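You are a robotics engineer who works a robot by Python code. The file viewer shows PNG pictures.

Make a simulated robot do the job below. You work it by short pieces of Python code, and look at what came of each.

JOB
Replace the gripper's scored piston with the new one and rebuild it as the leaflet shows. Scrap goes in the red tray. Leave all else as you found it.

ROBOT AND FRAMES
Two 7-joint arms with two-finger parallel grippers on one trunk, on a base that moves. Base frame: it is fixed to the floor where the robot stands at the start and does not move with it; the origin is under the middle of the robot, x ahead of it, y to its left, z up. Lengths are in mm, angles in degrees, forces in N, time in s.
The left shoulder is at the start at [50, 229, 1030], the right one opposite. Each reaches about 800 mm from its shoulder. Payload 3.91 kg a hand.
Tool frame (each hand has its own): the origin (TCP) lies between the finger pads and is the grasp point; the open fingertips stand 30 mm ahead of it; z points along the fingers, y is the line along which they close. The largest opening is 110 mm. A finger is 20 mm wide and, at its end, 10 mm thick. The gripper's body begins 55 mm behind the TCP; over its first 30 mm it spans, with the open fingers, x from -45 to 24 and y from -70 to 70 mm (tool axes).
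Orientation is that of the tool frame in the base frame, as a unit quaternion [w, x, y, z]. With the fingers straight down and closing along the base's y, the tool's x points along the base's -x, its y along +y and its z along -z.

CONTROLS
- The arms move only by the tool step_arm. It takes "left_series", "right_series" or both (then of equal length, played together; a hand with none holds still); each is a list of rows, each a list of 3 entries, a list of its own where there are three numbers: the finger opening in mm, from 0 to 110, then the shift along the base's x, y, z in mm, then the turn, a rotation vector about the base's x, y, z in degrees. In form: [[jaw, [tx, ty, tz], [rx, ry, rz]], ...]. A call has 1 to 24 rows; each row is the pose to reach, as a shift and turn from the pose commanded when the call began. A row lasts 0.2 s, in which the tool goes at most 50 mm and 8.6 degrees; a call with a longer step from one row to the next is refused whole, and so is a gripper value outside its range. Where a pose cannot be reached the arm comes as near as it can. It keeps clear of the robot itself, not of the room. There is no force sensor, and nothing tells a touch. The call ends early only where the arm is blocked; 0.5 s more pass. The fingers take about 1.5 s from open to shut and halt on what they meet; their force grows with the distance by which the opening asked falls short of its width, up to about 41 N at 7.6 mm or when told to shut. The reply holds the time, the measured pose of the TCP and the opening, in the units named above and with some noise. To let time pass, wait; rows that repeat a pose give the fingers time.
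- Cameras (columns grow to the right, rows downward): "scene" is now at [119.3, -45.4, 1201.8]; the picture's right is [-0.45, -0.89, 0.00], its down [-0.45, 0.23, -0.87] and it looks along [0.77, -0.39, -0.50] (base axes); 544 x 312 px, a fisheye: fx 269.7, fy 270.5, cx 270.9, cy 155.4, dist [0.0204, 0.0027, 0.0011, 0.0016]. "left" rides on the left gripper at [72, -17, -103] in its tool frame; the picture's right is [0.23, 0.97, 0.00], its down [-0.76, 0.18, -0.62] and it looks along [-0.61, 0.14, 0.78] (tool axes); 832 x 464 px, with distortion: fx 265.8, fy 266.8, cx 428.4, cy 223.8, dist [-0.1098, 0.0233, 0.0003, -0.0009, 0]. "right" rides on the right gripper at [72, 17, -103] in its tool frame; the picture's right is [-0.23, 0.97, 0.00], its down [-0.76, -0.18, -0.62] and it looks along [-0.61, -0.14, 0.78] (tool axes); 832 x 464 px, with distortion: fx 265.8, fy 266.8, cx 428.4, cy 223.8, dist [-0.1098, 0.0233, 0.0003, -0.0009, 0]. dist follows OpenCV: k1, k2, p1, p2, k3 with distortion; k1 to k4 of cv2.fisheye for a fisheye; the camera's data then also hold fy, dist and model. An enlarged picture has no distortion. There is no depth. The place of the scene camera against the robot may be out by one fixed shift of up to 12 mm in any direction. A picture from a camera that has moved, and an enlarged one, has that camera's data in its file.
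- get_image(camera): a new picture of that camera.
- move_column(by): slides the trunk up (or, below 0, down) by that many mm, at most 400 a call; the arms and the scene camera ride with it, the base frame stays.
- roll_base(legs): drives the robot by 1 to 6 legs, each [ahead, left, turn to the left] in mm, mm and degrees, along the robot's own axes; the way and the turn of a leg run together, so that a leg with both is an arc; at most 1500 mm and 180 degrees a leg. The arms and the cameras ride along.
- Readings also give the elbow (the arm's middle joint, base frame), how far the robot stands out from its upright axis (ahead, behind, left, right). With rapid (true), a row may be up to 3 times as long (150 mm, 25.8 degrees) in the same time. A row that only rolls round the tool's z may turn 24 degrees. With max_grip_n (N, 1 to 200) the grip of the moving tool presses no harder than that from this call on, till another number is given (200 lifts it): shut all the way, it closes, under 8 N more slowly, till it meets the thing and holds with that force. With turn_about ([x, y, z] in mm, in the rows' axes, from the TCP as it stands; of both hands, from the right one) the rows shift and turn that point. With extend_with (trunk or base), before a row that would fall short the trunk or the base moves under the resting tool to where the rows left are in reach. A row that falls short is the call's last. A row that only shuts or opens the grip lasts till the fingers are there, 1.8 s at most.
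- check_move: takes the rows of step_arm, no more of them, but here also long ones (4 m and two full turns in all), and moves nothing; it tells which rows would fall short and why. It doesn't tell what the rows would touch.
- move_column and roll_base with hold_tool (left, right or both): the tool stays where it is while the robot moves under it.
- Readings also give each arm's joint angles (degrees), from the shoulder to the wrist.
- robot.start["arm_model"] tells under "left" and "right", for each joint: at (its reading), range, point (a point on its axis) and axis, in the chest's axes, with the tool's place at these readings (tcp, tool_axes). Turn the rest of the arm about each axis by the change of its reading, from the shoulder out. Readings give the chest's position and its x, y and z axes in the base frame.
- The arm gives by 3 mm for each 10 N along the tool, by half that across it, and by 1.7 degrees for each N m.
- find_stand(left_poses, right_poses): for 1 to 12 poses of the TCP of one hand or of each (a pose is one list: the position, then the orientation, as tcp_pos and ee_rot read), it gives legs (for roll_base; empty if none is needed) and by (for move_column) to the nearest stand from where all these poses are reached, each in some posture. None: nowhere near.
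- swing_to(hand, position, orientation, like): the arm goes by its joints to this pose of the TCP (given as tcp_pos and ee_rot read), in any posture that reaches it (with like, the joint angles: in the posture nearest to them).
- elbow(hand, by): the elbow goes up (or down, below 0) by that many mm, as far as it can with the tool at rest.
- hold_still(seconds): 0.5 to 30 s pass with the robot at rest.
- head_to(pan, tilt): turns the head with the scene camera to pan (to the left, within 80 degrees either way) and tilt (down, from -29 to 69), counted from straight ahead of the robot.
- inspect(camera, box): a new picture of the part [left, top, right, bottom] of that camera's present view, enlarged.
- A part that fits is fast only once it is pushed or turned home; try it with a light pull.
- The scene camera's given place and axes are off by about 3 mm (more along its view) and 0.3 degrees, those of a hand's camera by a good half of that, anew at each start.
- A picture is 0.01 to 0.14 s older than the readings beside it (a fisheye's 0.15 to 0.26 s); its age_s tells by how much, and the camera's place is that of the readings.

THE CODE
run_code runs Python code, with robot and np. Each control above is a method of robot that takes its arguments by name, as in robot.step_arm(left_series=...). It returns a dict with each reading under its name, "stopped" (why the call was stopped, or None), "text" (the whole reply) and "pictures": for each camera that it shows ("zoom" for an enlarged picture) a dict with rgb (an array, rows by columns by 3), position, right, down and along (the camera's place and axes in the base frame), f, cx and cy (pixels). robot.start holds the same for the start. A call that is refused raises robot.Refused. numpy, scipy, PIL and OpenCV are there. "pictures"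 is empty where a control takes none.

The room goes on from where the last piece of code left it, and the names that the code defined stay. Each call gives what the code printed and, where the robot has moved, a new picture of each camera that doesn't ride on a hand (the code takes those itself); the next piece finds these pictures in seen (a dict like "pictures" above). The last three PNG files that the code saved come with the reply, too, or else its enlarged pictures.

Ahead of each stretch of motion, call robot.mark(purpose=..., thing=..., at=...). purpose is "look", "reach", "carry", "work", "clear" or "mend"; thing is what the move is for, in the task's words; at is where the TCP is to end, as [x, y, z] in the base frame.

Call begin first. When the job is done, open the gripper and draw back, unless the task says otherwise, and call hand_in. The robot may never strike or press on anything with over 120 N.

Request:
begin()

```text
The code runs in /workdir/runs/start0.
time_s: 0.0
left_tcp_pos: [441.9, -37.9, 1054.0]
left_ee_rot: [0.0, -0.001, 1.0, 0.001]
left_width: 110.1
left_joint angles: [104.4, 1.2, -68.2, 71.0, 97.4, -115.2, 74.3]
left_elbow: [349.3, 217.5, 1112.9]
right_tcp_pos: [302.0, -372.3, 988.8]
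right_ee_rot: [0.0, -0.001, 1.0, 0.001]
right_width: 109.8
right_joint angles: [14.6, 111.4, 4.5, 122.9, -61.6, 94.5, -148.0]
right_elbow: [39.5, -515.7, 1145.2]
trunk travel left (down, up): [-250.0, 253.0]
robot x, y, heading: [-0.6, 4.1, 0.1]
stands out: [486.0, 295.0, 295.0, 589.0]
chest position: [-0.4, -0.3, 1030.3]
chest axes: [[1.0, 0.0, 0.0], [0.0, 1.0, 0.0], [0.0, 0.0, 1.0]]
head pan, tilt: [-26.8, 30.1]
at 0 s; pictures: scene
```

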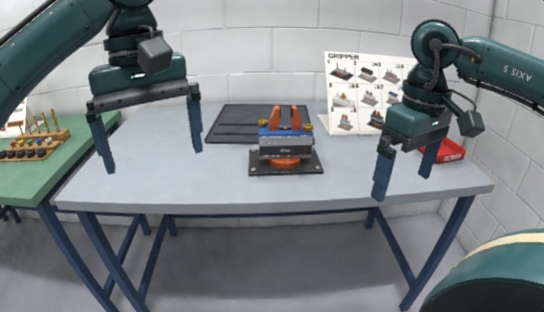

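```python
from PIL import Image
import json
print({k:v for k,v in robot.start.items() if k not in ('pictures',)})
def save(p,name): Image.fromarray(np.asarray(p['rgb']).astype(np.uint8)).save(name)
r=robot.inspect(camera='scene',box=[310,45,430,145]); p=r['pictures']['zoom']; save(p,'a.png'); print({k:v for k,v in p.items() if k!='rgb'}, p['rgb'].shape)
r=robot.inspect(camera='scene',box=[230,90,340,185]); save(r['pictures']['zoom'],'b.png')
r=robot.get_image(camera='right'); save(r['pictures']['right'],'c.png'); print(r['text'])
```

```text
{'stopped': None, 'text': 'time_s: 0.0\nleft_tcp_pos: [441.9, -37.9, 1054.0]\nleft_ee_rot: [0.0, -0.001, 1.0, 0.001]\nleft_width: 110.1\nleft_joint angles: [104.4, 1.2, -68.2, 71.0, 97.4, -115.2, 74.3]\nleft_elbow: [349.3, 217.5, 1112.9]\nright_tcp_pos: [302.0, -372.3, 988.8]\nright_ee_rot: [0.0, -0.001, 1.0, 0.001]\nright_width: 109.8\nright_joint angles: [14.6, 111.4, 4.5, 122.9, -61.6, 94.5, -148.0]\nright_elbow: [39.5, -515.7, 1145.2]\ntrunk travel left (down, up): [-250.0, 253.0]\nrobot x, y, heading: [-0.6, 4.1, 0.1]\nstands out: [486.0, 295.0, 295.0, 589.0]\nchest position: [-0.4, -0.3, 1030.3]\nchest axes: [[1.0, 0.0, 0.0], [0.0, 1.0, 0.0], [0.0, 0.0, 1.0]]\nhead pan, tilt: [-26.8, 30.1]', 'time_s': 0.0, 'left_tcp_pos': [441.9, -37.9, 1054.0], 'left_ee_rot': [0.0, -0.001, 1.0, 0.001], 'left_width': 110.1, 'left_joint angles': [104.4, 1.2, -68.2, 71.0, 97.4, -115.2, 74.3], 'left_elbow': [349.3, 217.5, 1112.9], 'right_tcp_pos': [302.0, -372.3, 988.8], 'right_ee_rot': [0.0, -0.001, 1.0, 0.001], 'right_width': 109.8, 'right_joint angles': [14.6, 111.4, 4.5, 122.9, -61.6, 94.5, -148.0], 'right_elbow': [39.5, -515.7, 1145.2], 'trunk travel left (down, up)': [-250.0, 253.0], 'robot x, y, heading': [-0.6, 4.1, 0.1], 'stands out': [486.0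, 295.0, 295.0, 589.0], 'chest position': [-0.4, -0.3, 1030.3], 'chest axes': [[1.0, 0.0, 0.0], [0.0, 1.0, 0.0], [0.0, 0.0, 1.0]], 'head pan, tilt': [-26.8, 30.1], 'arm_model': {'left': {'at': [104.37, 1.25, -68.24, 71.04, 97.41, -115.17, 74.31], 'range': [[-66.0, 170.0], [-23.0, 147.0], [-147.0, 147.0], [2.0, 144.0], [-164.0, 164.0], [-115.0, 115.0], [-172.0, 172.0]], 'point': [[50.0, 164.6, 0.0], [50.0, 229.0, 0.0], [140.1, 231.0, 23.1], [348.8, 217.2, 84.2], [391.2, 140.0, 127.3], [441.4, -37.7, 214.0], [441.4, -37.7, 159.0]], 'axis': [[0.0, -1.0, 0.0], [-0.2481, 0.0, 0.9687], [-0.9685, -0.0218, -0.2481], [0.2383, -0.3706, -0.8977], [-0.2462, 0.8711, -0.425], [-0.9623, -0.2718, 0.0004], [0.0005, -0.0002, 1.0]], 'slides': [False, False, False, False, False, False, False], 'tcp': [441.3, -37.7, 24.0], 'tool_axes': [[-1.0, -0.0015, 0.0005], [-0.0015, 1.0, 0.0002], [-0.0005, 0.0002, -1.0]]}, 'right': {'at': [14.64, 111.42, 4.53, 122.88, -61.64, 94.52, -148.0], 'range': [[-66.0, 170.0], [-23.0, 147.0], [-147.0, 147.0], [2.0, 144.0], [-164.0, 164.0], [-115.0, 115.0], [-172.0, 172.0]], 'point': [[50.0, -164.6, 0.0], [50.0, -229.0, 0.0], [41.4, -315.6, 32.9], [40.3, -517.0, 116.0], [130.1, -481.5, 133.1], [302.4, -373.5, 149.3], [302.4, -373.4, 94.3]], 'axis': [[0.0, -1.0, 0.0], [-0.9675, 0.0, -0.2528], [-0.0923, -0.9309, 0.3534], [-0.3109, 0.3641, 0.8779], [0.8445, 0.5296, 0.0795], [-0.5314, 0.8471, 0.0015], [-0.0002, 0.0016, -1.0]], 'slides': [False, False, False, False, False, False, False], 'tcp': [302.3, -373.2, -40.7], 'tool_axes': [[-1.0, -0.0018, 0.0002], [-0.0018, 1.0, 0.0016], [-0.0002, 0.0016, -1.0]]}}}
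{'position': array([ 119.3,  -45.4, 1201.8]), 'right': array([-0.4506, -0.8927,  0.    ]), 'down': array([-0.4474,  0.2258, -0.8654]), 'along': array([ 0.7726, -0.3899, -0.5011]), 'f': 971.2, 'cx': -141.8, 'cy': 527.6, 'age_s': 0.212} (544, 544, 3)
taken
at 0 s; pictures: a.png, b.png, c.png
```

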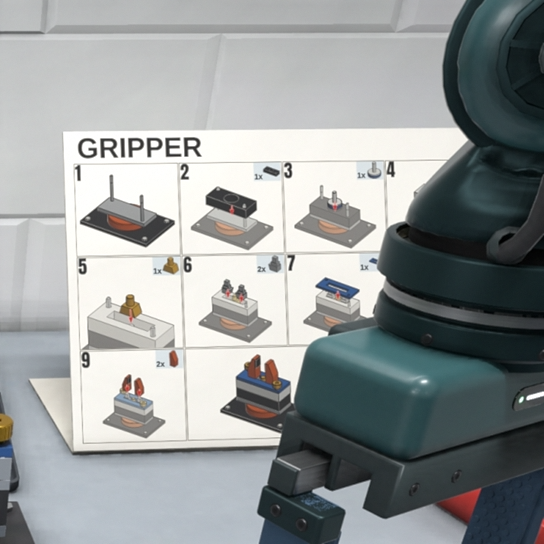

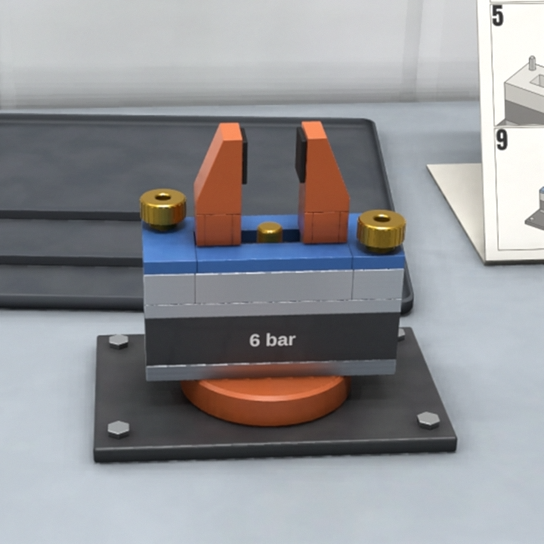

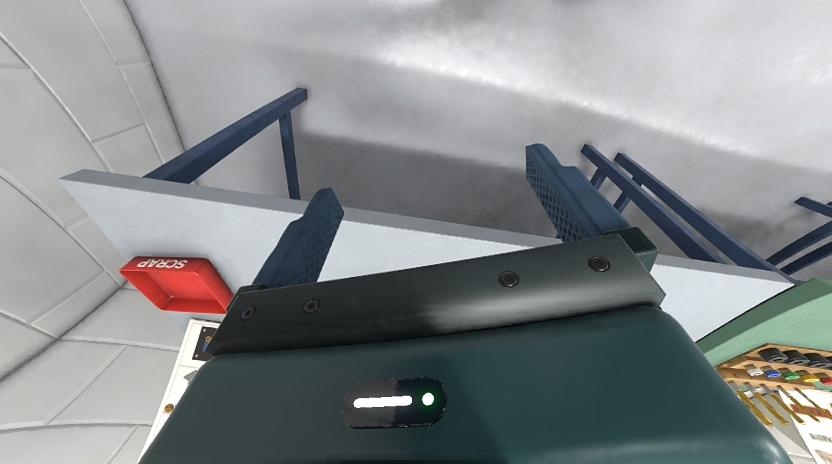

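```python
r=robot.get_image(camera='left'); save(r['pictures']['left'],'c.png'); print({k:v for k,v in r['pictures']['left'].items() if k!='rgb'})
r=robot.inspect(camera='scene',box=[180,80,350,200]); save(r['pictures']['zoom'],'a.png')
r=robot.inspect(camera='scene',box=[380,90,510,210]); save(r['pictures']['zoom'],'b.png')
```

```text
{'position': array([ 368.3,  -54.9, 1157.3]), 'right': array([-2.281e-01,  9.737e-01,  8.000e-04]), 'down': array([0.7613, 0.1778, 0.6235]), 'along': array([ 0.6069,  0.1427, -0.7818]), 'f': 265.8, 'cx': 428.4, 'cy': 223.8, 'fy': 266.8, 'dist': array([-0.1098,  0.0233,  0.0003, -0.0009,  0.    ]), 'model': 'radial', 'age_s': 0.036}
at 0 s; pictures: c.png, a.png, b.png
```

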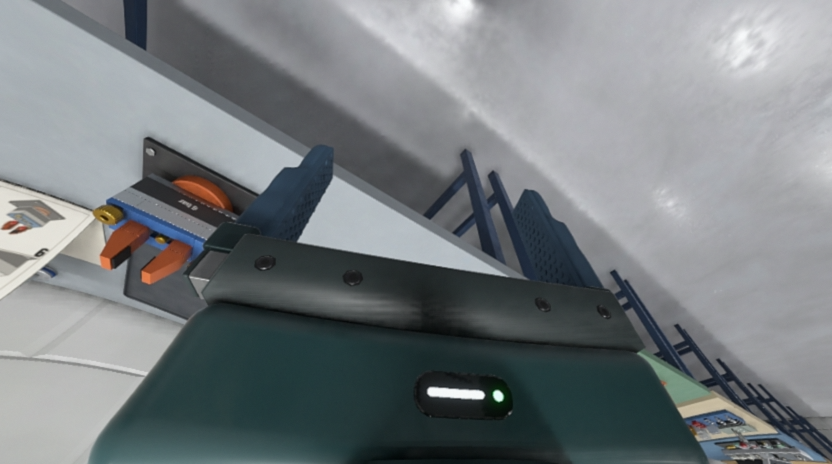

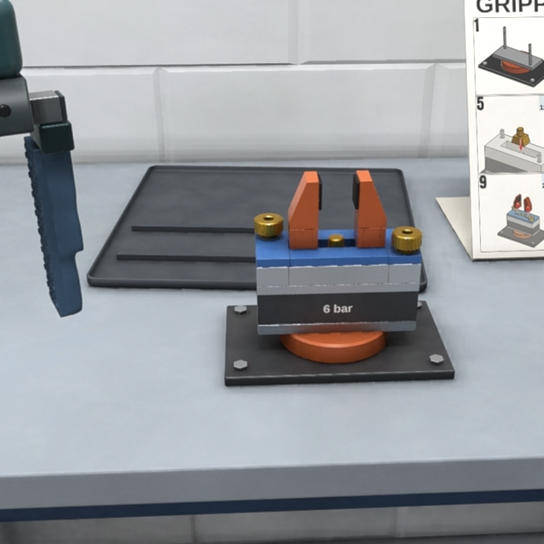

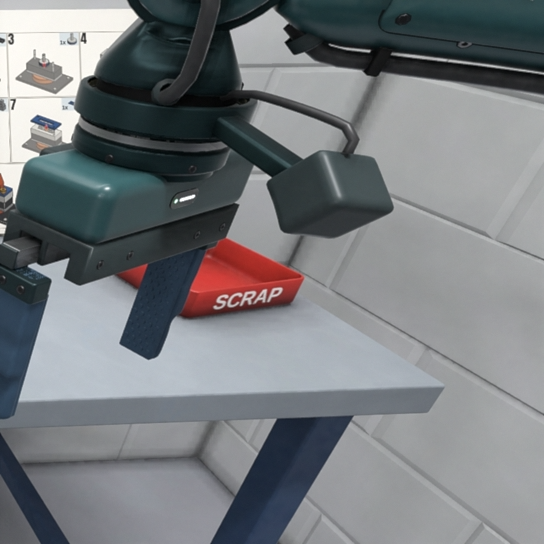

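```python
import cv2
from scipy.spatial.transform import Rotation as Rot
def ray(p,u,v):
    f=p['f']; fy=p.get('fy',f)
    K=np.array([[f,0,p['cx']],[0,fy,p['cy']],[0,0,1.]])
    m=p.get('model')
    pt=np.array([[[u,v]]],float)
    if m is None or p.get('dist') is None: x,y=(u-p['cx'])/f,(v-p['cy'])/fy
    elif 'fish' in m: x,y=cv2.fisheye.undistortPoints(pt,K,np.array(p['dist'],float)[:4])[0,0]
    else: x,y=cv2.undistortPointsIter(pt,K,np.array(p['dist'],float),None,None,(3,100,1e-9))[0,0]
    d=np.array(p['along'])+x*np.array(p['right'])+y*np.array(p['down'])
    return np.array(p['position'],float),d/np.linalg.norm(d)
def proj(p,X):
    X=np.atleast_2d(np.array(X,float))-np.array(p['position'])
    c=np.stack([X@np.array(p['right']),X@np.array(p['down']),X@np.array(p['along'])],1)
    f=p['f']; fy=p.get('fy',f)
    K=np.array([[f,0,p['cx']],[0,fy,p['cy']],[0,0,1.]])
    m=p.get('model')
    if m is None or p.get('dist') is None: return np.stack([c[:,0]/c[:,2]*f+p['cx'],c[:,1]/c[:,2]*fy+p['cy']],1)
    if 'fish' in m: return cv2.fisheye.projectPoints(c[None],np.zeros(3),np.zeros(3),K,np.array(p['dist'],float)[:4])[0][0]
    return cv2.projectPoints(c,np.zeros(3),np.zeros(3),K,np.array(p['dist'],float))[0][:,0]
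def onz(p,u,v,z):
    o,d=ray(p,u,v); return o+d*(z-o[2])/d[2]
def tri(*obs):
    A=np.zeros((3,3));b=np.zeros(3);rs=[]
    for p,u,v in obs:
        o,d=ray(p,u,v); M=np.eye(3)-np.outer(d,d); A+=M;b+=M@o; rs.append((o,M))
    X=np.linalg.solve(A,b)
    return X,[round(float(np.linalg.norm(M@(X-o))),2) for o,M in rs]
P={}
def zoom(cam,box,name):
    p=robot.inspect(camera=cam,box=[int(round(b)) for b in box])['pictures']['zoom']; P[name]=p; save(p,name+'.png'); return p
def img(cam,name):
    p=robot.get_image(camera=cam)['pictures'][cam]; P[name]=p; save(p,name+'.png'); return p
np.set_printoptions(precision=2,suppress=True,linewidth=150)
zoom('scene',[240,95,330,185],'s0')
zoom('left',[70,120,270,320],'l0')
img('scene','sc0')
print({k:v for k,v in P['sc0'].items() if k!='rgb'})
Image.fromarray(P['sc0']['rgb']).resize((1632,936),Image.LANCZOS).save('sc0.png')
```

```text
{'position': array([ 119.3,  -45.4, 1201.8]), 'right': array([-0.45, -0.89,  0.  ]), 'down': array([-0.45,  0.23, -0.87]), 'along': array([ 0.77, -0.39, -0.5 ]), 'f': 269.7, 'cx': 270.9, 'cy': 155.4, 'fy': 270.5, 'dist': array([0.02, 0.  , 0.  , 0.  ]), 'model': 'fisheye', 'age_s': 0.212}
at 0 s; pictures: s0.png, l0.png, sc0.png
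```

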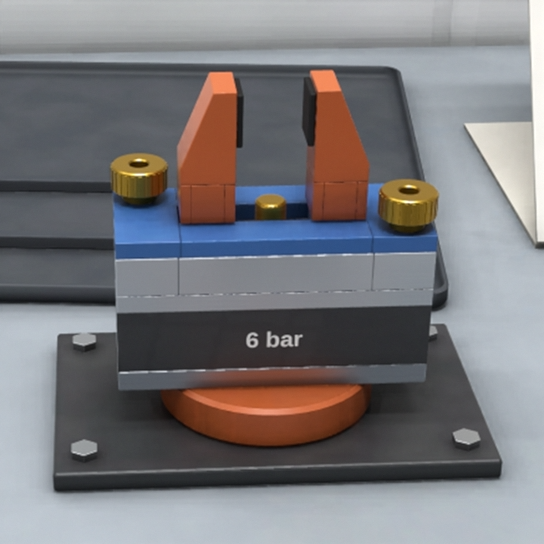

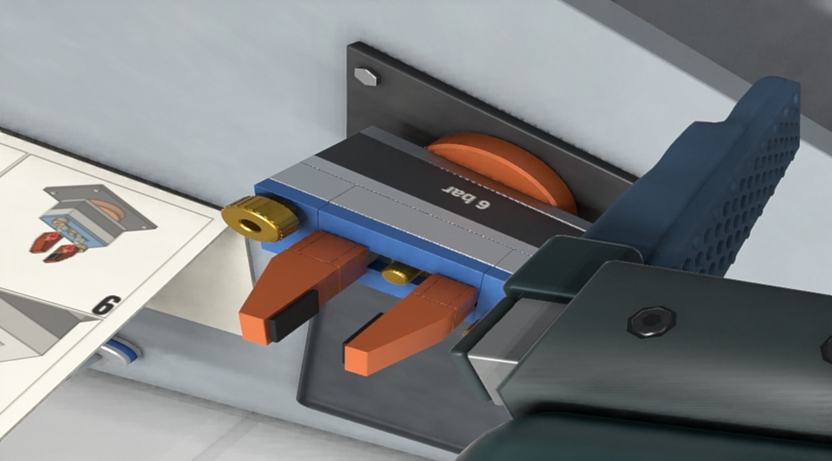

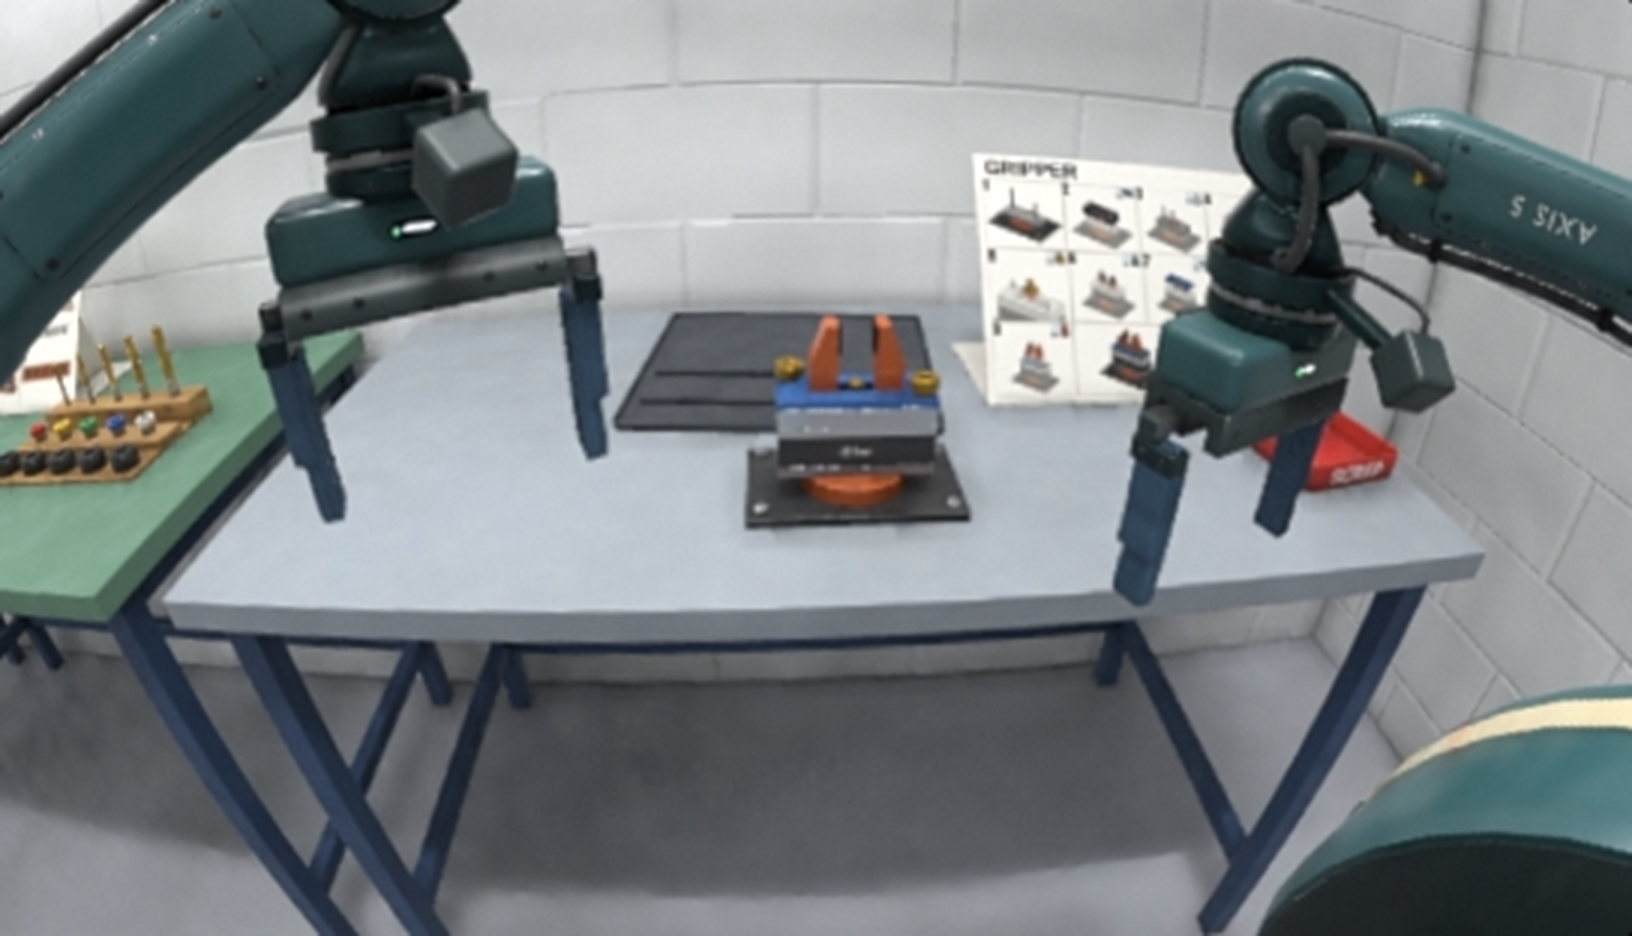

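```python
s0,l0=P['s0'],P['l0']
print('bolt FR',tri((s0,466,437),(l0,366,75)))
print('plate corner FR top',tri((s0,501,461),(l0,348,46)))
print('nut R top',tri((s0,409,190),(l0,251,225)))
print('wedge top',tri((s0,270,200),(l0,396,277)))
print('jaw R top',tri((s0,322,73),(l0,255,330)))
print('jaw L top',tri((s0,221,75),(l0,357,361)))
zoom('left',[0,160,130,290],'l1')
zoom('right',[100,240,260,464],'r1')
zoom('scene',[320,50,380,110],'s1')
```

```text
bolt FR (array([ 590.31, -420.77,  822.14]), [2.19, 2.19])
plate corner FR top (array([ 575.63, -429.71,  815.56]), [2.09, 2.09])
nut R top (array([ 632.27, -410.27,  925.71]), [2.42, 2.42])
wedge top (array([ 670.53, -364.05,  915.2 ]), [2.39, 2.39])
jaw R top (array([ 659.86, -381.04,  972.46]), [3.59, 3.59])
jaw L top (array([ 675.34, -341.34,  973.07]), [3.63, 3.63])
at 0 s; pictures: l1.png, r1.png, s1.png
```

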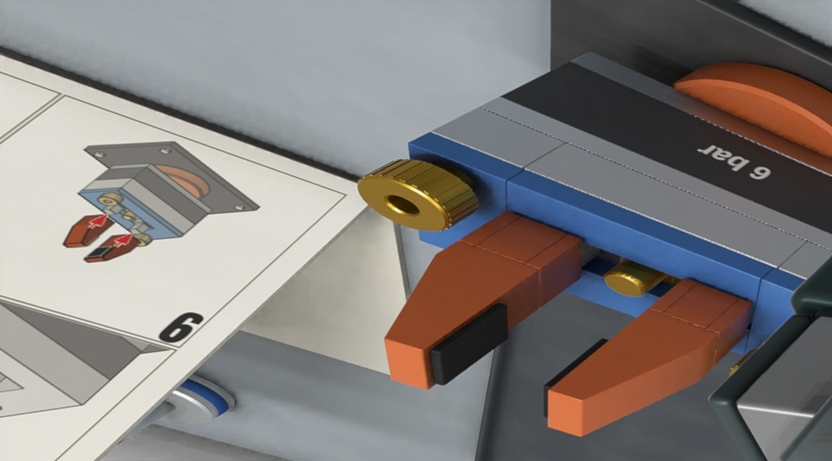

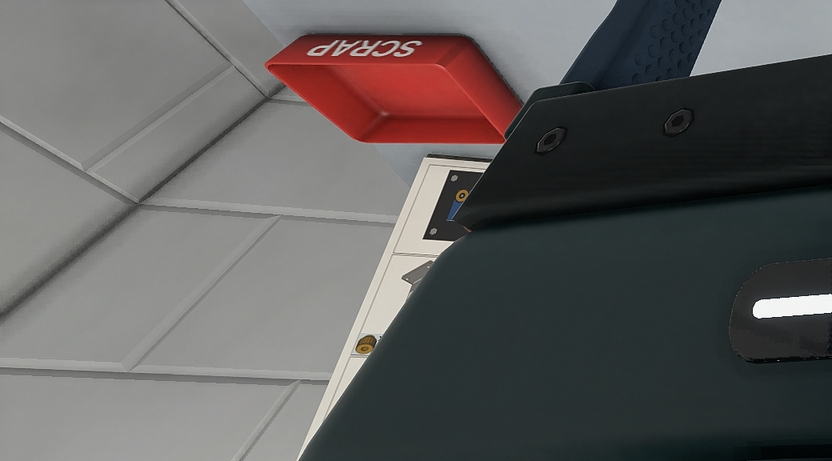

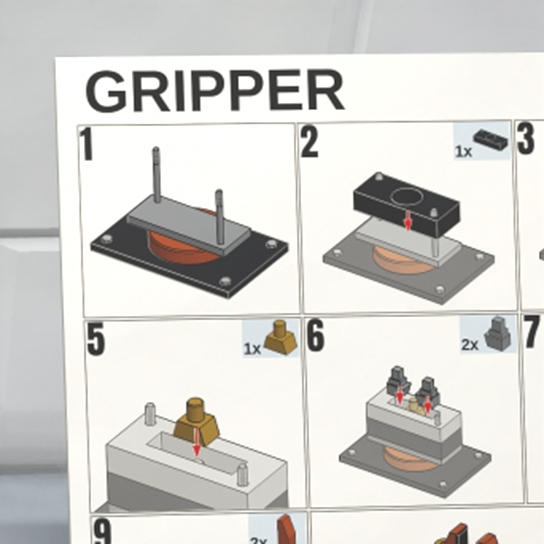

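```python
sc=P['sc0']
zt=810
for n,(u,v) in dict(edgeL=(165,603),edgeM=(800,607),edgeR=(1481,553),backL=(430,312),matFL=(616,428),matBL=(675,313),matBR=(918,317),leafFL=(988,404),leafBL=(951,342),trayFR=(1388,478),trayFL=(1310,492)).items():
    print(n,onz(sc,(u+.5)/3-.5,(v+.5)/3-.5,zt))
print('piston',onz(P['l1'],195,405,zt+10))
print('plate',[onz(s0,*uv,817) for uv in [(53,475),(501,461),(57,335),(452,326)]])
zoom('scene',[360,55,410,105],'s1')
zoom('scene',[325,100,385,140],'s2')
zoom('left',[0,230,60,290],'l2')
```

```text
edgeL [769.35 280.62 810.  ]
edgeM [ 541.7  -247.06  810.  ]
edgeR [ 267.45 -872.27  810.  ]
backL [1461.91  -15.4   810.  ]
matFL [ 894.35 -198.    810.  ]
matBL [1222.55 -371.65  810.  ]
matBR [1043.11 -681.53  810.  ]
leafFL [ 761.77 -591.84  810.  ]
leafBL [ 939.73 -666.7   810.  ]
trayFR [ 411.77 -914.14  810.  ]
trayFL [ 446.09 -786.17  810.  ]
piston [ 963.72 -790.66  820.  ]
plate [array([ 654.42, -251.52,  817.  ]), array([ 576.  , -431.21,  817.  ]), array([ 769.31, -301.66,  817.  ]), array([ 687.92, -483.78,  817.  ])]
at 0 s; pictures: s1.png, s2.png, l2.png
```

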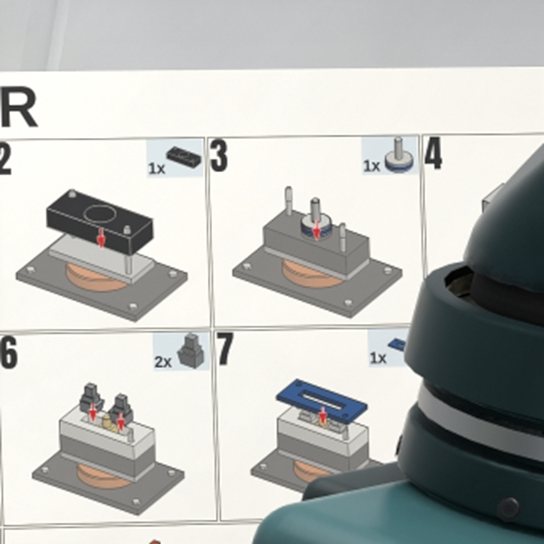

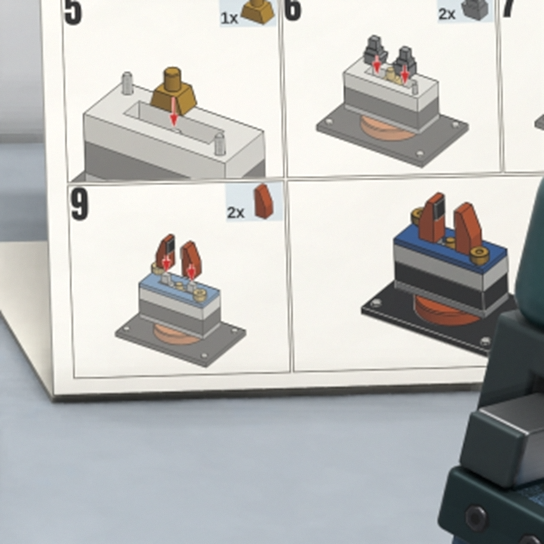

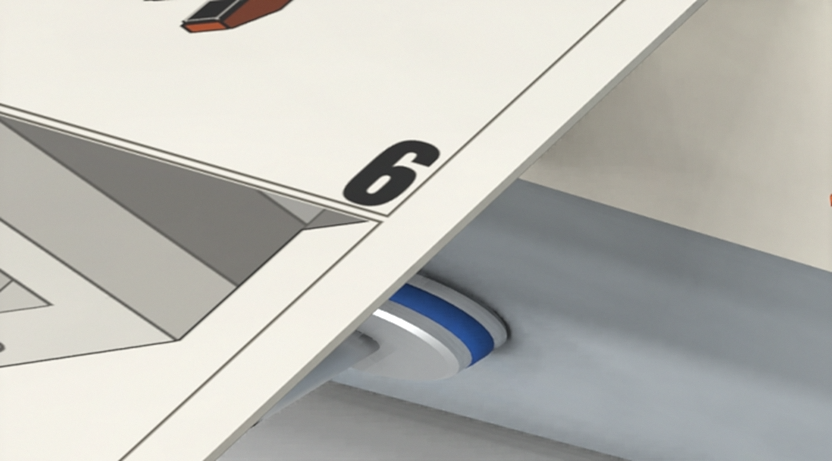

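```python
TH=np.radians(-23.5)
A_=np.array([np.cos(TH),np.sin(TH),0]); L_=np.array([-np.sin(TH),np.cos(TH),0]); Z_=np.array([0,0,1.])
RT=np.stack([A_,L_,Z_],1)
def T2B(v): return RT@np.array(v,float)
def B2T(v): return RT.T@np.array(v,float)
R0=np.array([[-1,0,0],[0,1,0],[0,0,-1.]])
def Rz(d): return Rot.from_euler('z',d,degrees=True).as_matrix()
def Ry(d): return Rot.from_euler('y',d,degrees=True).as_matrix()
def Rx(d): return Rot.from_euler('x',d,degrees=True).as_matrix()
def ori(yaw,pitch=0): return RT@Rz(yaw)@Ry(-pitch)@R0   # pitch>0 : fingers lean ahead
def quat(R): q=Rot.from_matrix(R).as_quat(); return [float(q[3]),float(q[0]),float(q[1]),float(q[2])]
def q2R(q): return Rot.from_quat([q[1],q[2],q[3],q[0]]).as_matrix()
def pose(p,R): return [float(x) for x in T2B(p)]+quat(R)
for pit in (0,20,40,60):
    try:
        r=robot.find_stand(right_poses=[pose([1199,-340,865],ori(0,pit))]); print(pit,r['text'])
    except Exception as e: print(e)
r=robot.find_stand(left_poses=[pose([761,-68,950],ori(-90)),pose([1000,50,850],ori(-90))]); print(r['text'])
s1=zoom('scene',[310,45,430,145],'s1')
# leaflet top-left: lies in plane l=-238
o,d=ray(s1,63,131); o=B2T(o);d=B2T(d); print(o+d*(-238-o[1])/d[1])
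for uv in [(72,452),(28,379),(275,448)]: print(B2T(onz(s1,*uv,810)))
for uv in [(510,333),(430,370)]: print(B2T(onz(P['l2'],*uv,815)))
for uv in [(520,180),(830,272)]: print('foot back edge',B2T(onz(P['l2'],*uv,810)))
for uv in [(330,380),(650,460)]: print('table back edge',B2T(onz(P['l2'],*uv,810)))
```

```text
0 legs: None
by: None
20 legs: [[225.0, -450.0, 0.0], [0.0, 0.0, 60.0]]
by: 0.0
40 legs: [[300.0, -300.0, 0.0], [0.0, 0.0, 15.0]]
by: 0.0
60 legs: [[300.0, -300.0, 0.0], [0.0, 0.0, 15.0]]
by: 0.0
legs: [[300.0, -450.0, 0.0], [0.0, 0.0, -30.0]]
by: 0.0
[1075.74 -238.   1069.2 ]
[ 931.76 -239.31  810.  ]
[1116.38 -236.8   810.  ]
[ 929.4  -431.51  810.  ]
[1190.98 -325.72  815.  ]
[1229.04 -348.29  815.  ]
foot back edge [1111.14 -316.91  810.  ]
foot back edge [1110.32 -252.49  810.  ]
table back edge [1266.73 -380.35  810.  ]
table back edge [1263.51 -308.28  810.  ]
at 0 s; pictures: scene, s1.png
```

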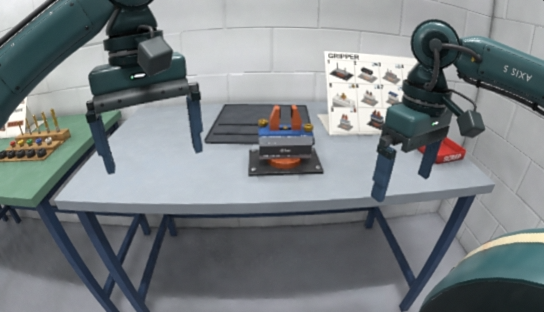

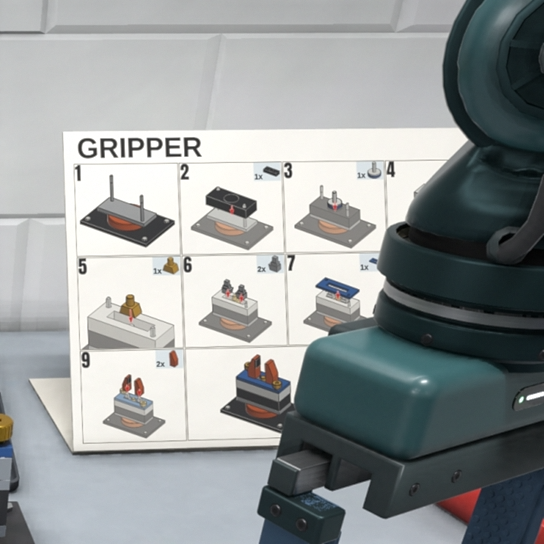

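```python
def stand_of(r):
    if r.get('legs') is None: return None
    x,y,h=-0.6,4.1,0.1
    for a,l,t in r['legs']:
        x+=a*np.cos(np.radians(h))-l*np.sin(np.radians(h)); y+=a*np.sin(np.radians(h))+l*np.cos(np.radians(h)); h+=t
    return B2T([x,y,0])[:2].round(0),round(h+23.5,1),r['by']
for yaw,pit in [(-60,65),(-60,45),(-90,45),(-75,30),(-45,60),(-45,80),(0,0)]:
    R=ori(yaw,pit)@Rz(180)
    r=robot.find_stand(left_poses=[pose([1205,-345,865],R)]); print(yaw,pit,stand_of(r))
for a in (1050,1100,1150,1200,1250):
    r=robot.find_stand(left_poses=[pose([a,100,865],ori(0,0))]); print(a,stand_of(r))
for a in (1000,1040,1080,1120):
    r=robot.find_stand(left_poses=[pose([a,200,865],ori(0,0))],right_poses=[pose([a,-250,865],ori(0,0))]); print('both',a,stand_of(r))
```

```text
-60 65 (array([ 384., -319.]), -66.4, -100.0)
-60 45 (array([ 384., -319.]), -66.4, 0.0)
-90 45 None
-75 30 (array([ 384., -319.]), -66.4, 0.0)
-45 60 (array([ 384., -319.]), -66.4, 0.0)
-45 80 (array([ 354., -250.]), -66.4, -100.0)
0 0 None
1050 (array([ 393., -151.]), -36.4, 0.0)
1100 (array([371.,  85.]), -66.4, 0.0)
1150 (array([371.,  85.]), -66.4, 0.0)
1200 None
1250 None
both 1000 (array([432., -53.]), 8.6, 0.0)
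both 1040 None
both 1080 None
both 1120 None
at 0 s; pictures: scene
```

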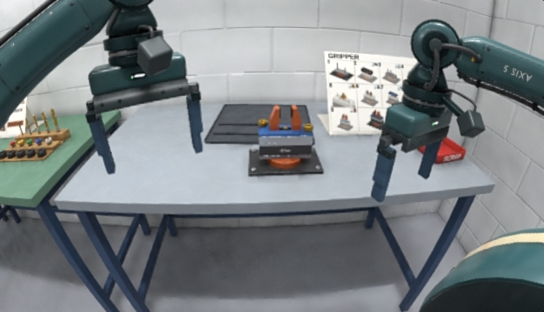

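```python
import time
t0=time.time()
res={}
rng=np.random.default_rng(0)
for i in range(60):
    a=rng.uniform(1040,1200); l=rng.uniform(-300,300)
    r=robot.find_stand(left_poses=[pose([a,l,865],ori(0,0))]); s=stand_of(r)
    if s: res.setdefault(s[1],[]).append((int(s[0][0]),int(s[0][1]),s[2],int(a)))
    if time.time()-t0>100: break
for k in sorted(res): print(k,sorted(res[k])[::-1][:4])
print(time.time()-t0)
for uv in [(1312,640),(1405,752),(800,682)]: print(B2T(onz(sc,uv[0]/3,uv[1]/3,0)))
```

```text
-66.4 [(384, -319, 0.0, 1188), (384, -319, 0.0, 1180), (384, -319, 0.0, 1177), (384, -319, 0.0, 1174)]
-36.4 [(402, 16, -100.0, 1061), (402, 16, -100.0, 1058), (402, 16, -100.0, 1053), (402, 16, -100.0, 1046)]
24.693702220916748
[ 1301.6  -1262.63     0.  ]
[  922.38 -1298.98     0.  ]
[1316.83  -35.94    0.  ]
at 0 s; pictures: scene
```

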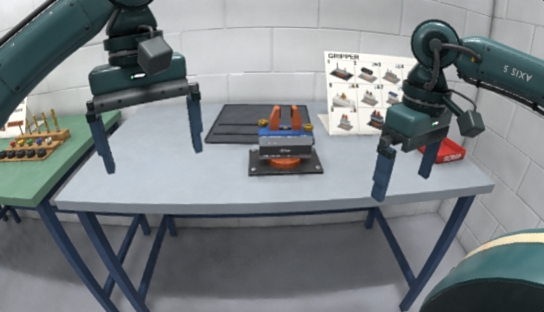

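```python
from scipy.optimize import least_squares, minimize
AM=robot.start['arm_model']
def rotm(ax,deg):
    t=np.radians(deg); K=np.array([[0,-ax[2],ax[1]],[ax[2],0,-ax[0]],[-ax[1],ax[0],0]]); return np.eye(3)+np.sin(t)*K+(1-np.cos(t))*K@K
def fk(h,q):
    m=AM[h]; R=np.eye(3); t=np.zeros(3); pts=[]
    for i in range(7):
        p=np.array(m['point'][i]); ax=np.array(m['axis'][i]); ax=ax/np.linalg.norm(ax)
        pts.append(R@p+t)
        Ri=rotm(ax,q[i]-m['at'][i]); t=R@(p-Ri@p)+t; R=R@Ri
    return R@np.array(m['tcp'])+t, R@np.array(m['tool_axes']).T, pts
def seg_pts(a,b,n=12): return a+np.linspace(0,1,n)[:,None]*(b-a)
LB=np.array([932,810.]); LT=np.array([1076,1069.])
def d_leaf(X):
    X=np.atleast_2d(X); v=LT-LB; s=np.clip(((X[:,[0,2]]-LB)@v)/(v@v),0,1)
    d=np.linalg.norm(X[:,[0,2]]-(LB+s[:,None]*v),axis=1); dl=np.maximum(X[:,1]+238,0)+np.maximum(-630-X[:,1],0)
    return np.hypot(d,dl)
def hand_pts(h,p,R):
    sy=-1 if h=='left' else 1
    loc=[[x,y,z] for x in(-45,-10,24) for y in(-75,0,75) for z in(-55,-85,-120)]+[[72+dx,17*sy+dy,-103+dz] for dx in(-15,30) for dy in(-20,20) for dz in(-35,15)]
    return p+np.array(loc)@R.T
def evalcfg(h,q,st):
    p,R,pts=fk(h,q); Rb=Rz(st[2]); o=np.array([st[0],st[1],st[3]])
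    return o+Rb@p,Rb@R,[o+Rb@x for x in pts]
tgt=np.array([1205,-345,850.])
def cost(x,hd,amax):
    q=x[:7]; st=(amax,x[7],hd,x[8])
    p,R,pts=evalcfg('left',q,st)
    cl=min(d_leaf(seg_pts(pts[3],pts[5])).min()-50,d_leaf(seg_pts(pts[5],p-R[:,2]*110)).min()-48,d_leaf(hand_pts('left',p,R)).min())
    hp=hand_pts('left',p,R)
    cw=1300-max(hp[:,0].max(),pts[5][0]+55)
    ct=hp[:,2].min()-810
    return p,R,pts,cl,cw,ct
out=[]
rg=np.array(AM['left']['range'])
for hd,amax in [(-66.4,384),(-80,384),(-50,390),(-36.4,402)]:
    best=None
    for s in range(10):
        x0=np.r_[rng.uniform(rg[:,0]*.7+rg[:,1]*.3,rg[:,0]*.3+rg[:,1]*.7),-100,1050]; x0[0]=90;x0[3]=30
        def rs(x):
            p,R,pts,cl,cw,ct=cost(x,hd,amax)
            return np.r_[p+R[:,2]*15-tgt,300*R[2,1],300*max(0,-R[2,0]+.05),0.3*max(0,70-cl),0.3*max(0,40-cw),0.5*max(0,25-ct),0.2*max(0,20-x[3])]
        o=least_squares(rs,x0,bounds=(np.r_[rg[:,0]+5,-450,900],np.r_[rg[:,1]-5,300,1280]),max_nfev=60)
        if best is None or o.cost<best.cost: best=o
    p,R,pts,cl,cw,ct=cost(best.x,hd,amax)
    print(hd,amax,'cost',round(best.cost,1),best.x.round(0),'p',p.round(0),'z',R[:,2],'cl',round(cl),round(cw),round(ct),'elbow',pts[3].round(0),'wrist',pts[5].round(0))
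```

```text
-66.4 384 cost 0.0 [  43.   41.   29.   53.   59.  -66.  125.  -43. 1001.] p [1201. -332.  856.] z [ 0.28 -0.88 -0.38] cl 74 40 25 elbow [875. -68. 848.] wrist [1148. -164.  928.]
-80 384 cost 0.0 [  23.   82.  -62.   45.   31.   36. -115.  -48. 1135.] p [1201. -332.  856.] z [ 0.28 -0.88 -0.38] cl 73 40 25 elbow [ 924.  -37. 1082.] wrist [1148. -164.  928.]
-50 390 cost 0.0 [ 63.  32. -16.  38.  73. -46. 132. -34. 993.] p [1200. -332.  856.] z [ 0.37 -0.85 -0.38] cl 74 48 25 elbow [877. -12. 890.] wrist [1130. -171.  928.]
-36.4 402 cost 0.0 [  63.   49.  -51.   53.  -66.   40.  -54. -233. 1004.] p [1199. -332.  856.] z [ 0.37 -0.85 -0.38] cl 70 49 25 elbow [870. -17. 918.] wrist [1128. -172.  928.]
at 0 s; pictures: none, as the robot has not moved
```

```python
for hd,amax in [(-66.4,380),(-50,388)]:
  for el in (30,38,45):
    best=None
    for s in range(6):
        x0=np.r_[np.array([40,70,-60,45,[100,-80][s%2],[-50,50][s%2],0])+rng.normal(0,20,7),-60,1080]
        x0[:7]=np.clip(x0[:7],rg[:,0]+10,rg[:,1]-10); x0[6]=[60,-60,120][s%3]
        def rs(x):
            p,R,pts,cl,cw,ct=cost(x,hd,amax)
            return np.r_[p+R[:,2]*15-tgt,300*R[2,1],300*max(0,-R[2,0]+.05),300*(R[2,2]+np.sin(np.radians(el))),0.3*max(0,70-cl),0.3*max(0,40-cw),0.5*max(0,25-ct),0.2*max(0,25-x[3]),0.1*max(0,1030-pts[3][2])]
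        o=least_squares(rs,x0,bounds=(np.r_[rg[:,0]+5,-450,900],np.r_[rg[:,1]-5,300,1280]),max_nfev=60)
        if best is None or o.cost<best.cost: best=o
    p,R,pts,cl,cw,ct=cost(best.x,hd,amax)
    print(hd,el,'cost',round(best.cost,1),best.x.round(0),'p',p.round(0),'z',R[:,2],'cl',round(cl),round(cw),round(ct),'elbow',pts[3].round(0),'wrist',pts[5].round(0))
```

```text
-66.4 30 cost 0.0 [  69.   72.  -84.   48.  -29.   31.  -68.  -60. 1070.] p [1201. -333.  858.] z [ 0.28 -0.82 -0.5 ] cl 70 40 36 elbow [ 918.    1. 1030.] wrist [1147. -177.  952.]
-66.4 38 cost 5.7 [  72.   71.  -80.   45.  132.  -43.  124.  -70. 1053.] p [1201. -333.  859.] z [ 0.22 -0.76 -0.61] cl 61 34 47 elbow [ 919.  -15. 1021.] wrist [1160. -189.  976.]
-66.4 45 cost 26.3 [  91.   70.  -98.   39.  -49.   56.  -56.  -88. 1012.] p [1202. -333.  860.] z [ 0.14 -0.7  -0.7 ] cl 51 29 57 elbow [ 921.  -42. 1012.] wrist [1176. -201.  994.]
-50 30 cost 0.3 [  93.   53. -117.   44.  -11.   35.  -74. -125. 1027.] p [1201. -333.  857.] z [ 0.27 -0.82 -0.5 ] cl 68 39 36 elbow [ 906.  -16. 1027.] wrist [1149. -176.  952.]
-50 38 cost 11.5 [  92.   54. -105.   39.  -34.   46.  -61. -143. 1015.] p [1201. -333.  859.] z [ 0.21 -0.76 -0.61] cl 57 34 47 elbow [ 906.  -34. 1015.] wrist [1161. -188.  976.]
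-50 45 cost 41.7 [  91.   54.  -96.   35.  -48.   58.  -58. -171. 1007.] p [1202. -333.  860.] z [ 0.15 -0.7  -0.7 ] cl 44 30 57 elbow [ 906.  -62. 1007.] wrist [1173. -200.  993.]
at 0 s; pictures: none, as the robot has not moved
```

```python
S={}
def upd(r):
    for k,v in r.items():
        if k not in('pictures','text'): S[k]=v
    return r
upd(robot.start)
def tcp(h): return B2T(S[h+'_tcp_pos'])
def Rh(h): return q2R(S[h+'_ee_rot'])
def show(h=None):
    for hh in ([h] if h else ['left','right']):
        R=RT.T@Rh(hh)
        print(hh,'tcp',tcp(hh).round(1),'z',R[:,2].round(3).tolist(),'y',R[:,1].round(3).tolist(),'w',S[hh+'_width'],'q',S[hh+'_joint angles'],'elb',B2T(S[hh+'_elbow']).round(0))
    x,y,hd=S['robot x, y, heading']; print('t',S['time_s'],'stop',S['stopped'],'base',B2T([x,y,0])[:2].round(1),round(hd+23.5,1),'chest z',S['chest position'][2])
def mark(purpose,thing,at): robot.mark(purpose=purpose,thing=thing,at=[float(round(x,1)) for x in T2B(at)])
def sideori(yaw,el): return ori(yaw,90-el)@Rz(180)   # camera on top
def leg_to(a,l,hd):
    x,y,h=S['robot x, y, heading']; d=T2B([a,l,0])-np.array([x,y,0]); th=(hd-23.5-h+180)%360-180
    d=Rz(-h-th/2)@d/np.sinc(np.radians(th/2)/np.pi)
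    return [float(d[0]),float(d[1]),float(th)]
st=np.array([375,-55,0]); hd=-66.4
pre=np.array([1120,-110,975.]); Rpre=sideori(-65,28)
# the same pose relative to the robot, as it stands now
M=Rz(0.1)@Rz(-(hd-23.5))
pb=M@T2B(pre-st)+np.array([-0.6,4.1,0]); Rb=M@Rpre
print(pb,leg_to(375,-55,hd))
mark('reach','new piston',pre)
upd(robot.move_column(by=45))
upd(robot.swing_to(hand='left',position=[float(x) for x in pb],orientation=quat(Rb),like=[60,80,-80,75,-10,30,-80])); show()
p=img('left','l3')
```

```text
[346.91 665.38 975.  ] [413.7803844537092, 92.34538169515632, -90.0]
left tcp [ 51.5 746.9 975.1] z [0.8, 0.376, -0.467] y [0.425, -0.905, -0.001] w 110.1 q [66.9, 119.4, -82.7, 92.8, -24.6, 27.8, -63.9] elb [-271.  439. 1130.]
right tcp [ 426.7 -221.3 1034.4] z [-0.001, 0.002, -1.0] y [-0.401, 0.916, 0.002] w 109.8 q [14.6, 111.7, 4.4, 122.8, -61.5, 94.3, -148.2] elb [ 241. -456. 1192.]
t 6.3 stop None base [-2.2  3.5] 23.6 chest z 1076.2
at 6 s; pictures: scene, l3.png
```

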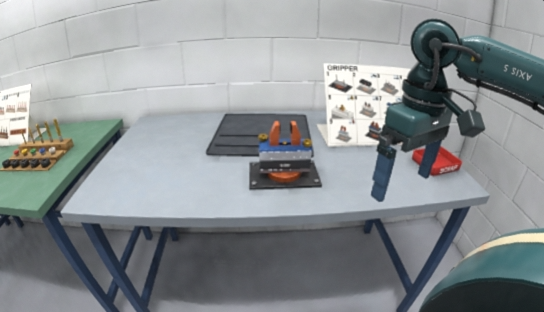

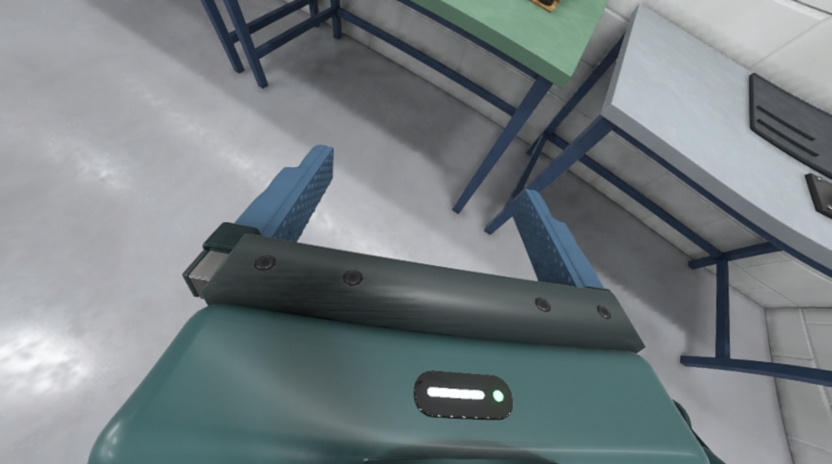

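```python
a=zoom('scene',[40,185,100,245],'s3'); b=zoom('left',[570,70,650,150],'l4'); c=zoom('left',[720,50,832,240],'l5')
```

```text
at 6 s; pictures: s3.png, l4.png, l5.png
```

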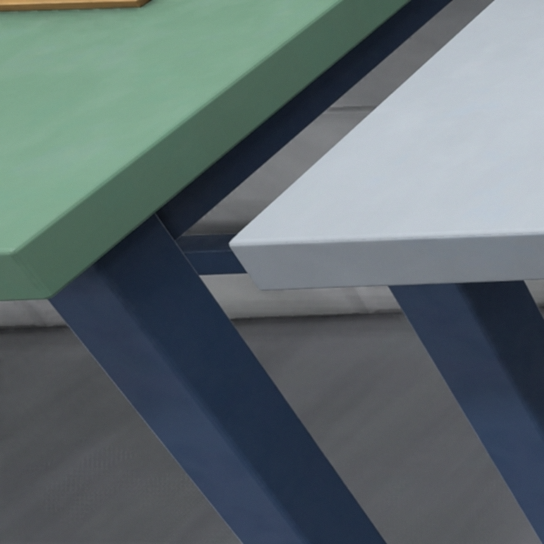

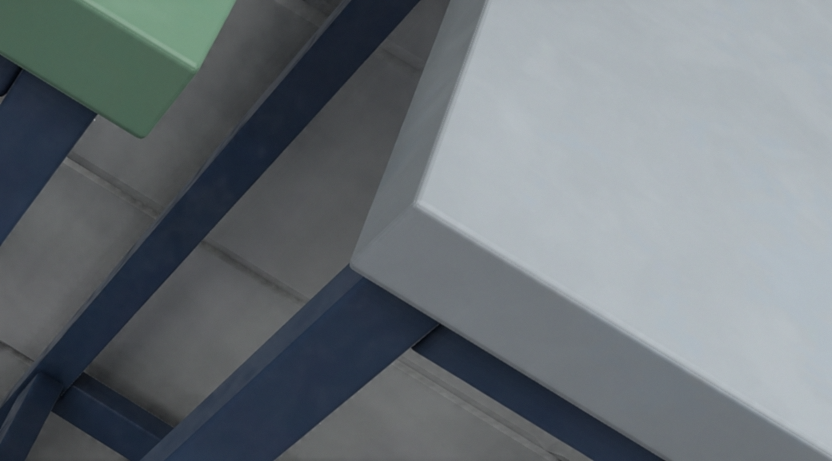

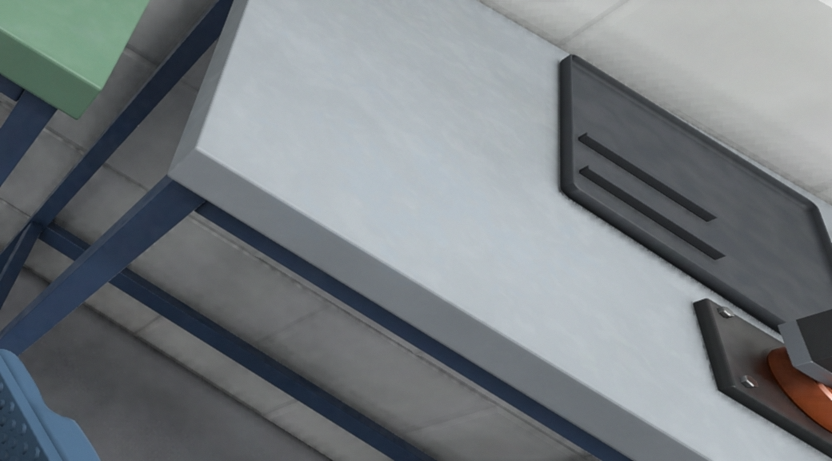

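```python
X,e=tri((a,230,243),(b,417,203)); print('corner',B2T(X),e)
X2,e=tri((s0,84,448),(c,748,380)); print('bolt FL',B2T(X2),e)
X3,e=tri((s0,84,340),(c,725,311)); print('bolt BL',B2T(X3),e)
if abs(B2T(X)[0]-595)<12:
    upd(robot.roll_base(legs=[leg_to(372,-55,-66.4)])); show()
    p=img('left','l3')
```

```text
corner [603.84 578.1  798.04] [4.07, 4.07]
bolt FL [722.81  16.02 810.96] [4.24, 4.24]
bolt BL [822.23  15.79 810.83] [4.34, 4.34]
left tcp [1122.1 -118.2  975.1] z [0.371, -0.802, -0.468] y [-0.908, -0.42, 0.001] w 110.1 q [66.9, 119.3, -82.8, 92.6, -24.5, 27.8, -63.9] elb [ 815.  210. 1127.]
right tcp [ 150.7 -483.7 1034.2] z [0.003, 0.001, -1.0] y [0.919, 0.394, 0.003] w 109.8 q [14.7, 111.7, 4.4, 122.8, -61.4, 94.3, -148.2] elb [ -85. -298. 1190.]
t 10.6 stop None base [370.7 -59.4] -66.7 chest z 1074.9
at 11 s; pictures: scene, l3.png
```

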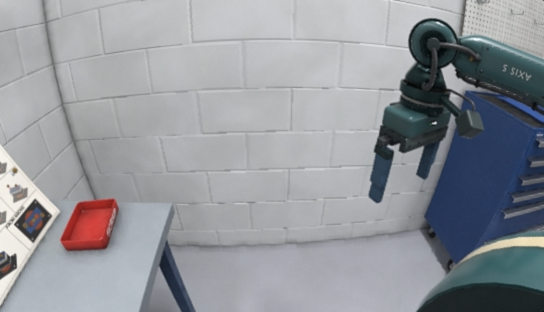

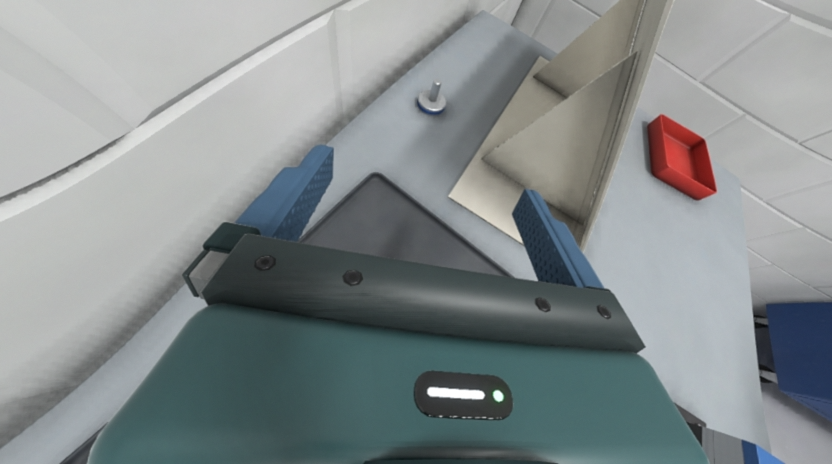

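```python
l3=P['l3']
a=zoom('left',[402,70,462,130],'l6'); b=zoom('left',[420,0,720,260],'l7'); c=zoom('scene',[0,135,110,312],'s4')
```

```text
at 11 s; pictures: l6.png, l7.png, s4.png
```

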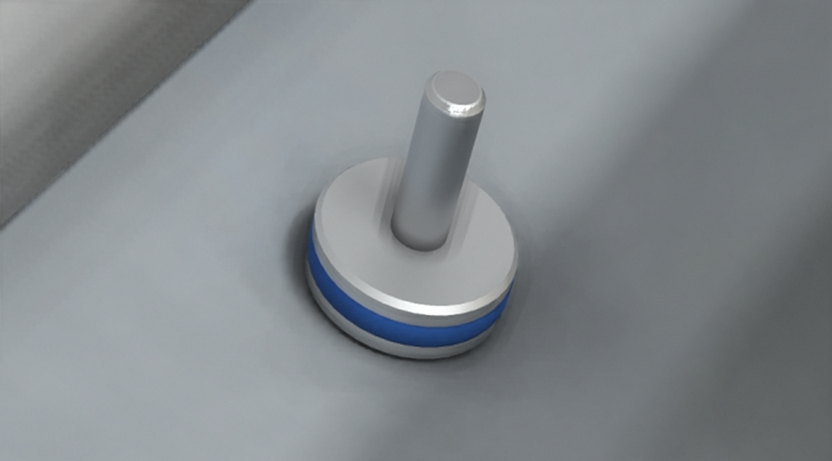

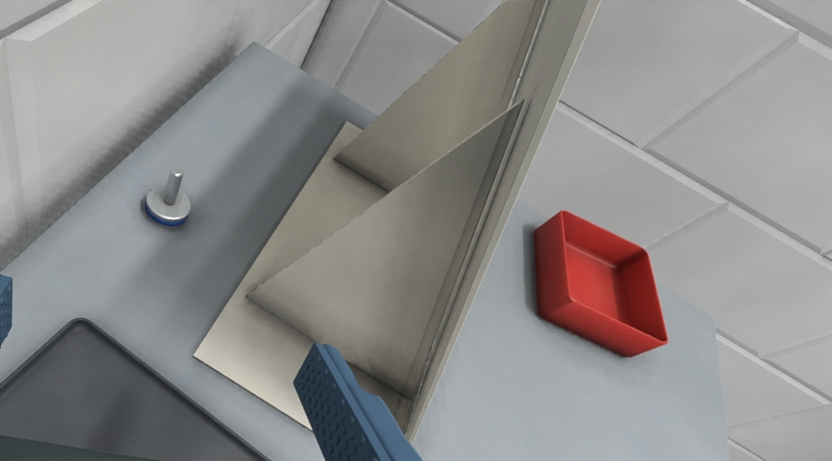

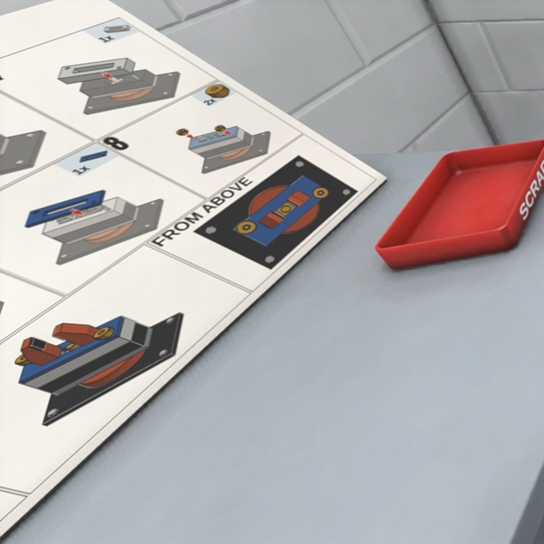

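```python
def tz(p,u,v,z): return B2T(onz(p,u,v,z))
def ttri(*o):
    X,e=tri(*o); return B2T(X).round(1),e
print('foot corner',ttri((b,194,356),(s1,28,379)))
print('tray corner',ttri((b,563,211),(c,449,153)), ttri((b,573,303),(c,376,247)))
for z in (798,803,808):
    print(z,'disc top',tz(a,417,235,z+14),'disc L,R',tz(a,314,225,z+14),tz(a,518,252,z+14),'bottom front',tz(a,415,359,z),'foot',tz(b,194,356,z),'gusset',tz(b,247,296,z),'table back',tz(b,253,43,z),tz(b,0,275,z))
print(ttri((a,417,235),(P['l2'],365,340)))
# rod top height from verticality
c0=tz(a,417,235,815)
for z in (845,850,855,860,865): print(z,tz(a,456,89,z))
for uv in [(563,211),(573,303),(668,342),(648,250)]: print('tray',tz(b,*uv,838))
```

```text
foot corner (array([1123.3, -238.1,  807. ]), [0.48, 0.48])
tray corner (array([ 858.8, -668.6,  835.5]), [5.48, 5.48]) (array([ 834.2, -524.6,  837.3]), [7.8, 7.8])
798 disc top [1222.68 -362.23  812.  ] disc L,R [1239.68 -349.56  812.  ] [1204.6  -373.22  812.  ] bottom front [1210.87 -347.58  798.  ] foot [1123.6  -243.33  798.  ] gusset [1113.84 -328.97  798.  ] table back [1290.7  -708.35  798.  ] [1290.73 -208.77  798.  ]
803 disc top [1220.67 -356.68  817.  ] disc L,R [1237.36 -344.24  817.  ] [1202.92 -367.47  817.  ] bottom front [1209.17 -342.56  803.  ] foot [1123.4  -240.11  803.  ] gusset [1113.82 -324.27  803.  ] table back [1287.61 -697.08  803.  ] [1287.65 -206.15  803.  ]
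808 disc top [1218.66 -351.14  822.  ] disc L,R [1235.05 -338.92  822.  ] [1201.24 -361.72  822.  ] bottom front [1207.46 -337.53  808.  ] foot [1123.21 -236.88  808.  ] gusset [1113.79 -319.57  808.  ] table back [1284.52 -685.81  808.  ] [1284.56 -203.52  808.  ]
(array([1221.9, -360.7,  814.2]), [0.61, 0.61])
845 [1222.9  -362.94  845.  ]
850 [1220.62 -356.61  850.  ]
855 [1218.33 -350.29  855.  ]
860 [1216.05 -343.97  860.  ]
865 [1213.76 -337.65  865.  ]
tray [ 864.5 -649.1  838. ]
tray [ 839.59 -507.86  838.  ]
tray [ 733.38 -534.57  838.  ]
tray [ 755.42 -671.1   838.  ]
at 11 s; pictures: none, as the robot has not moved
```

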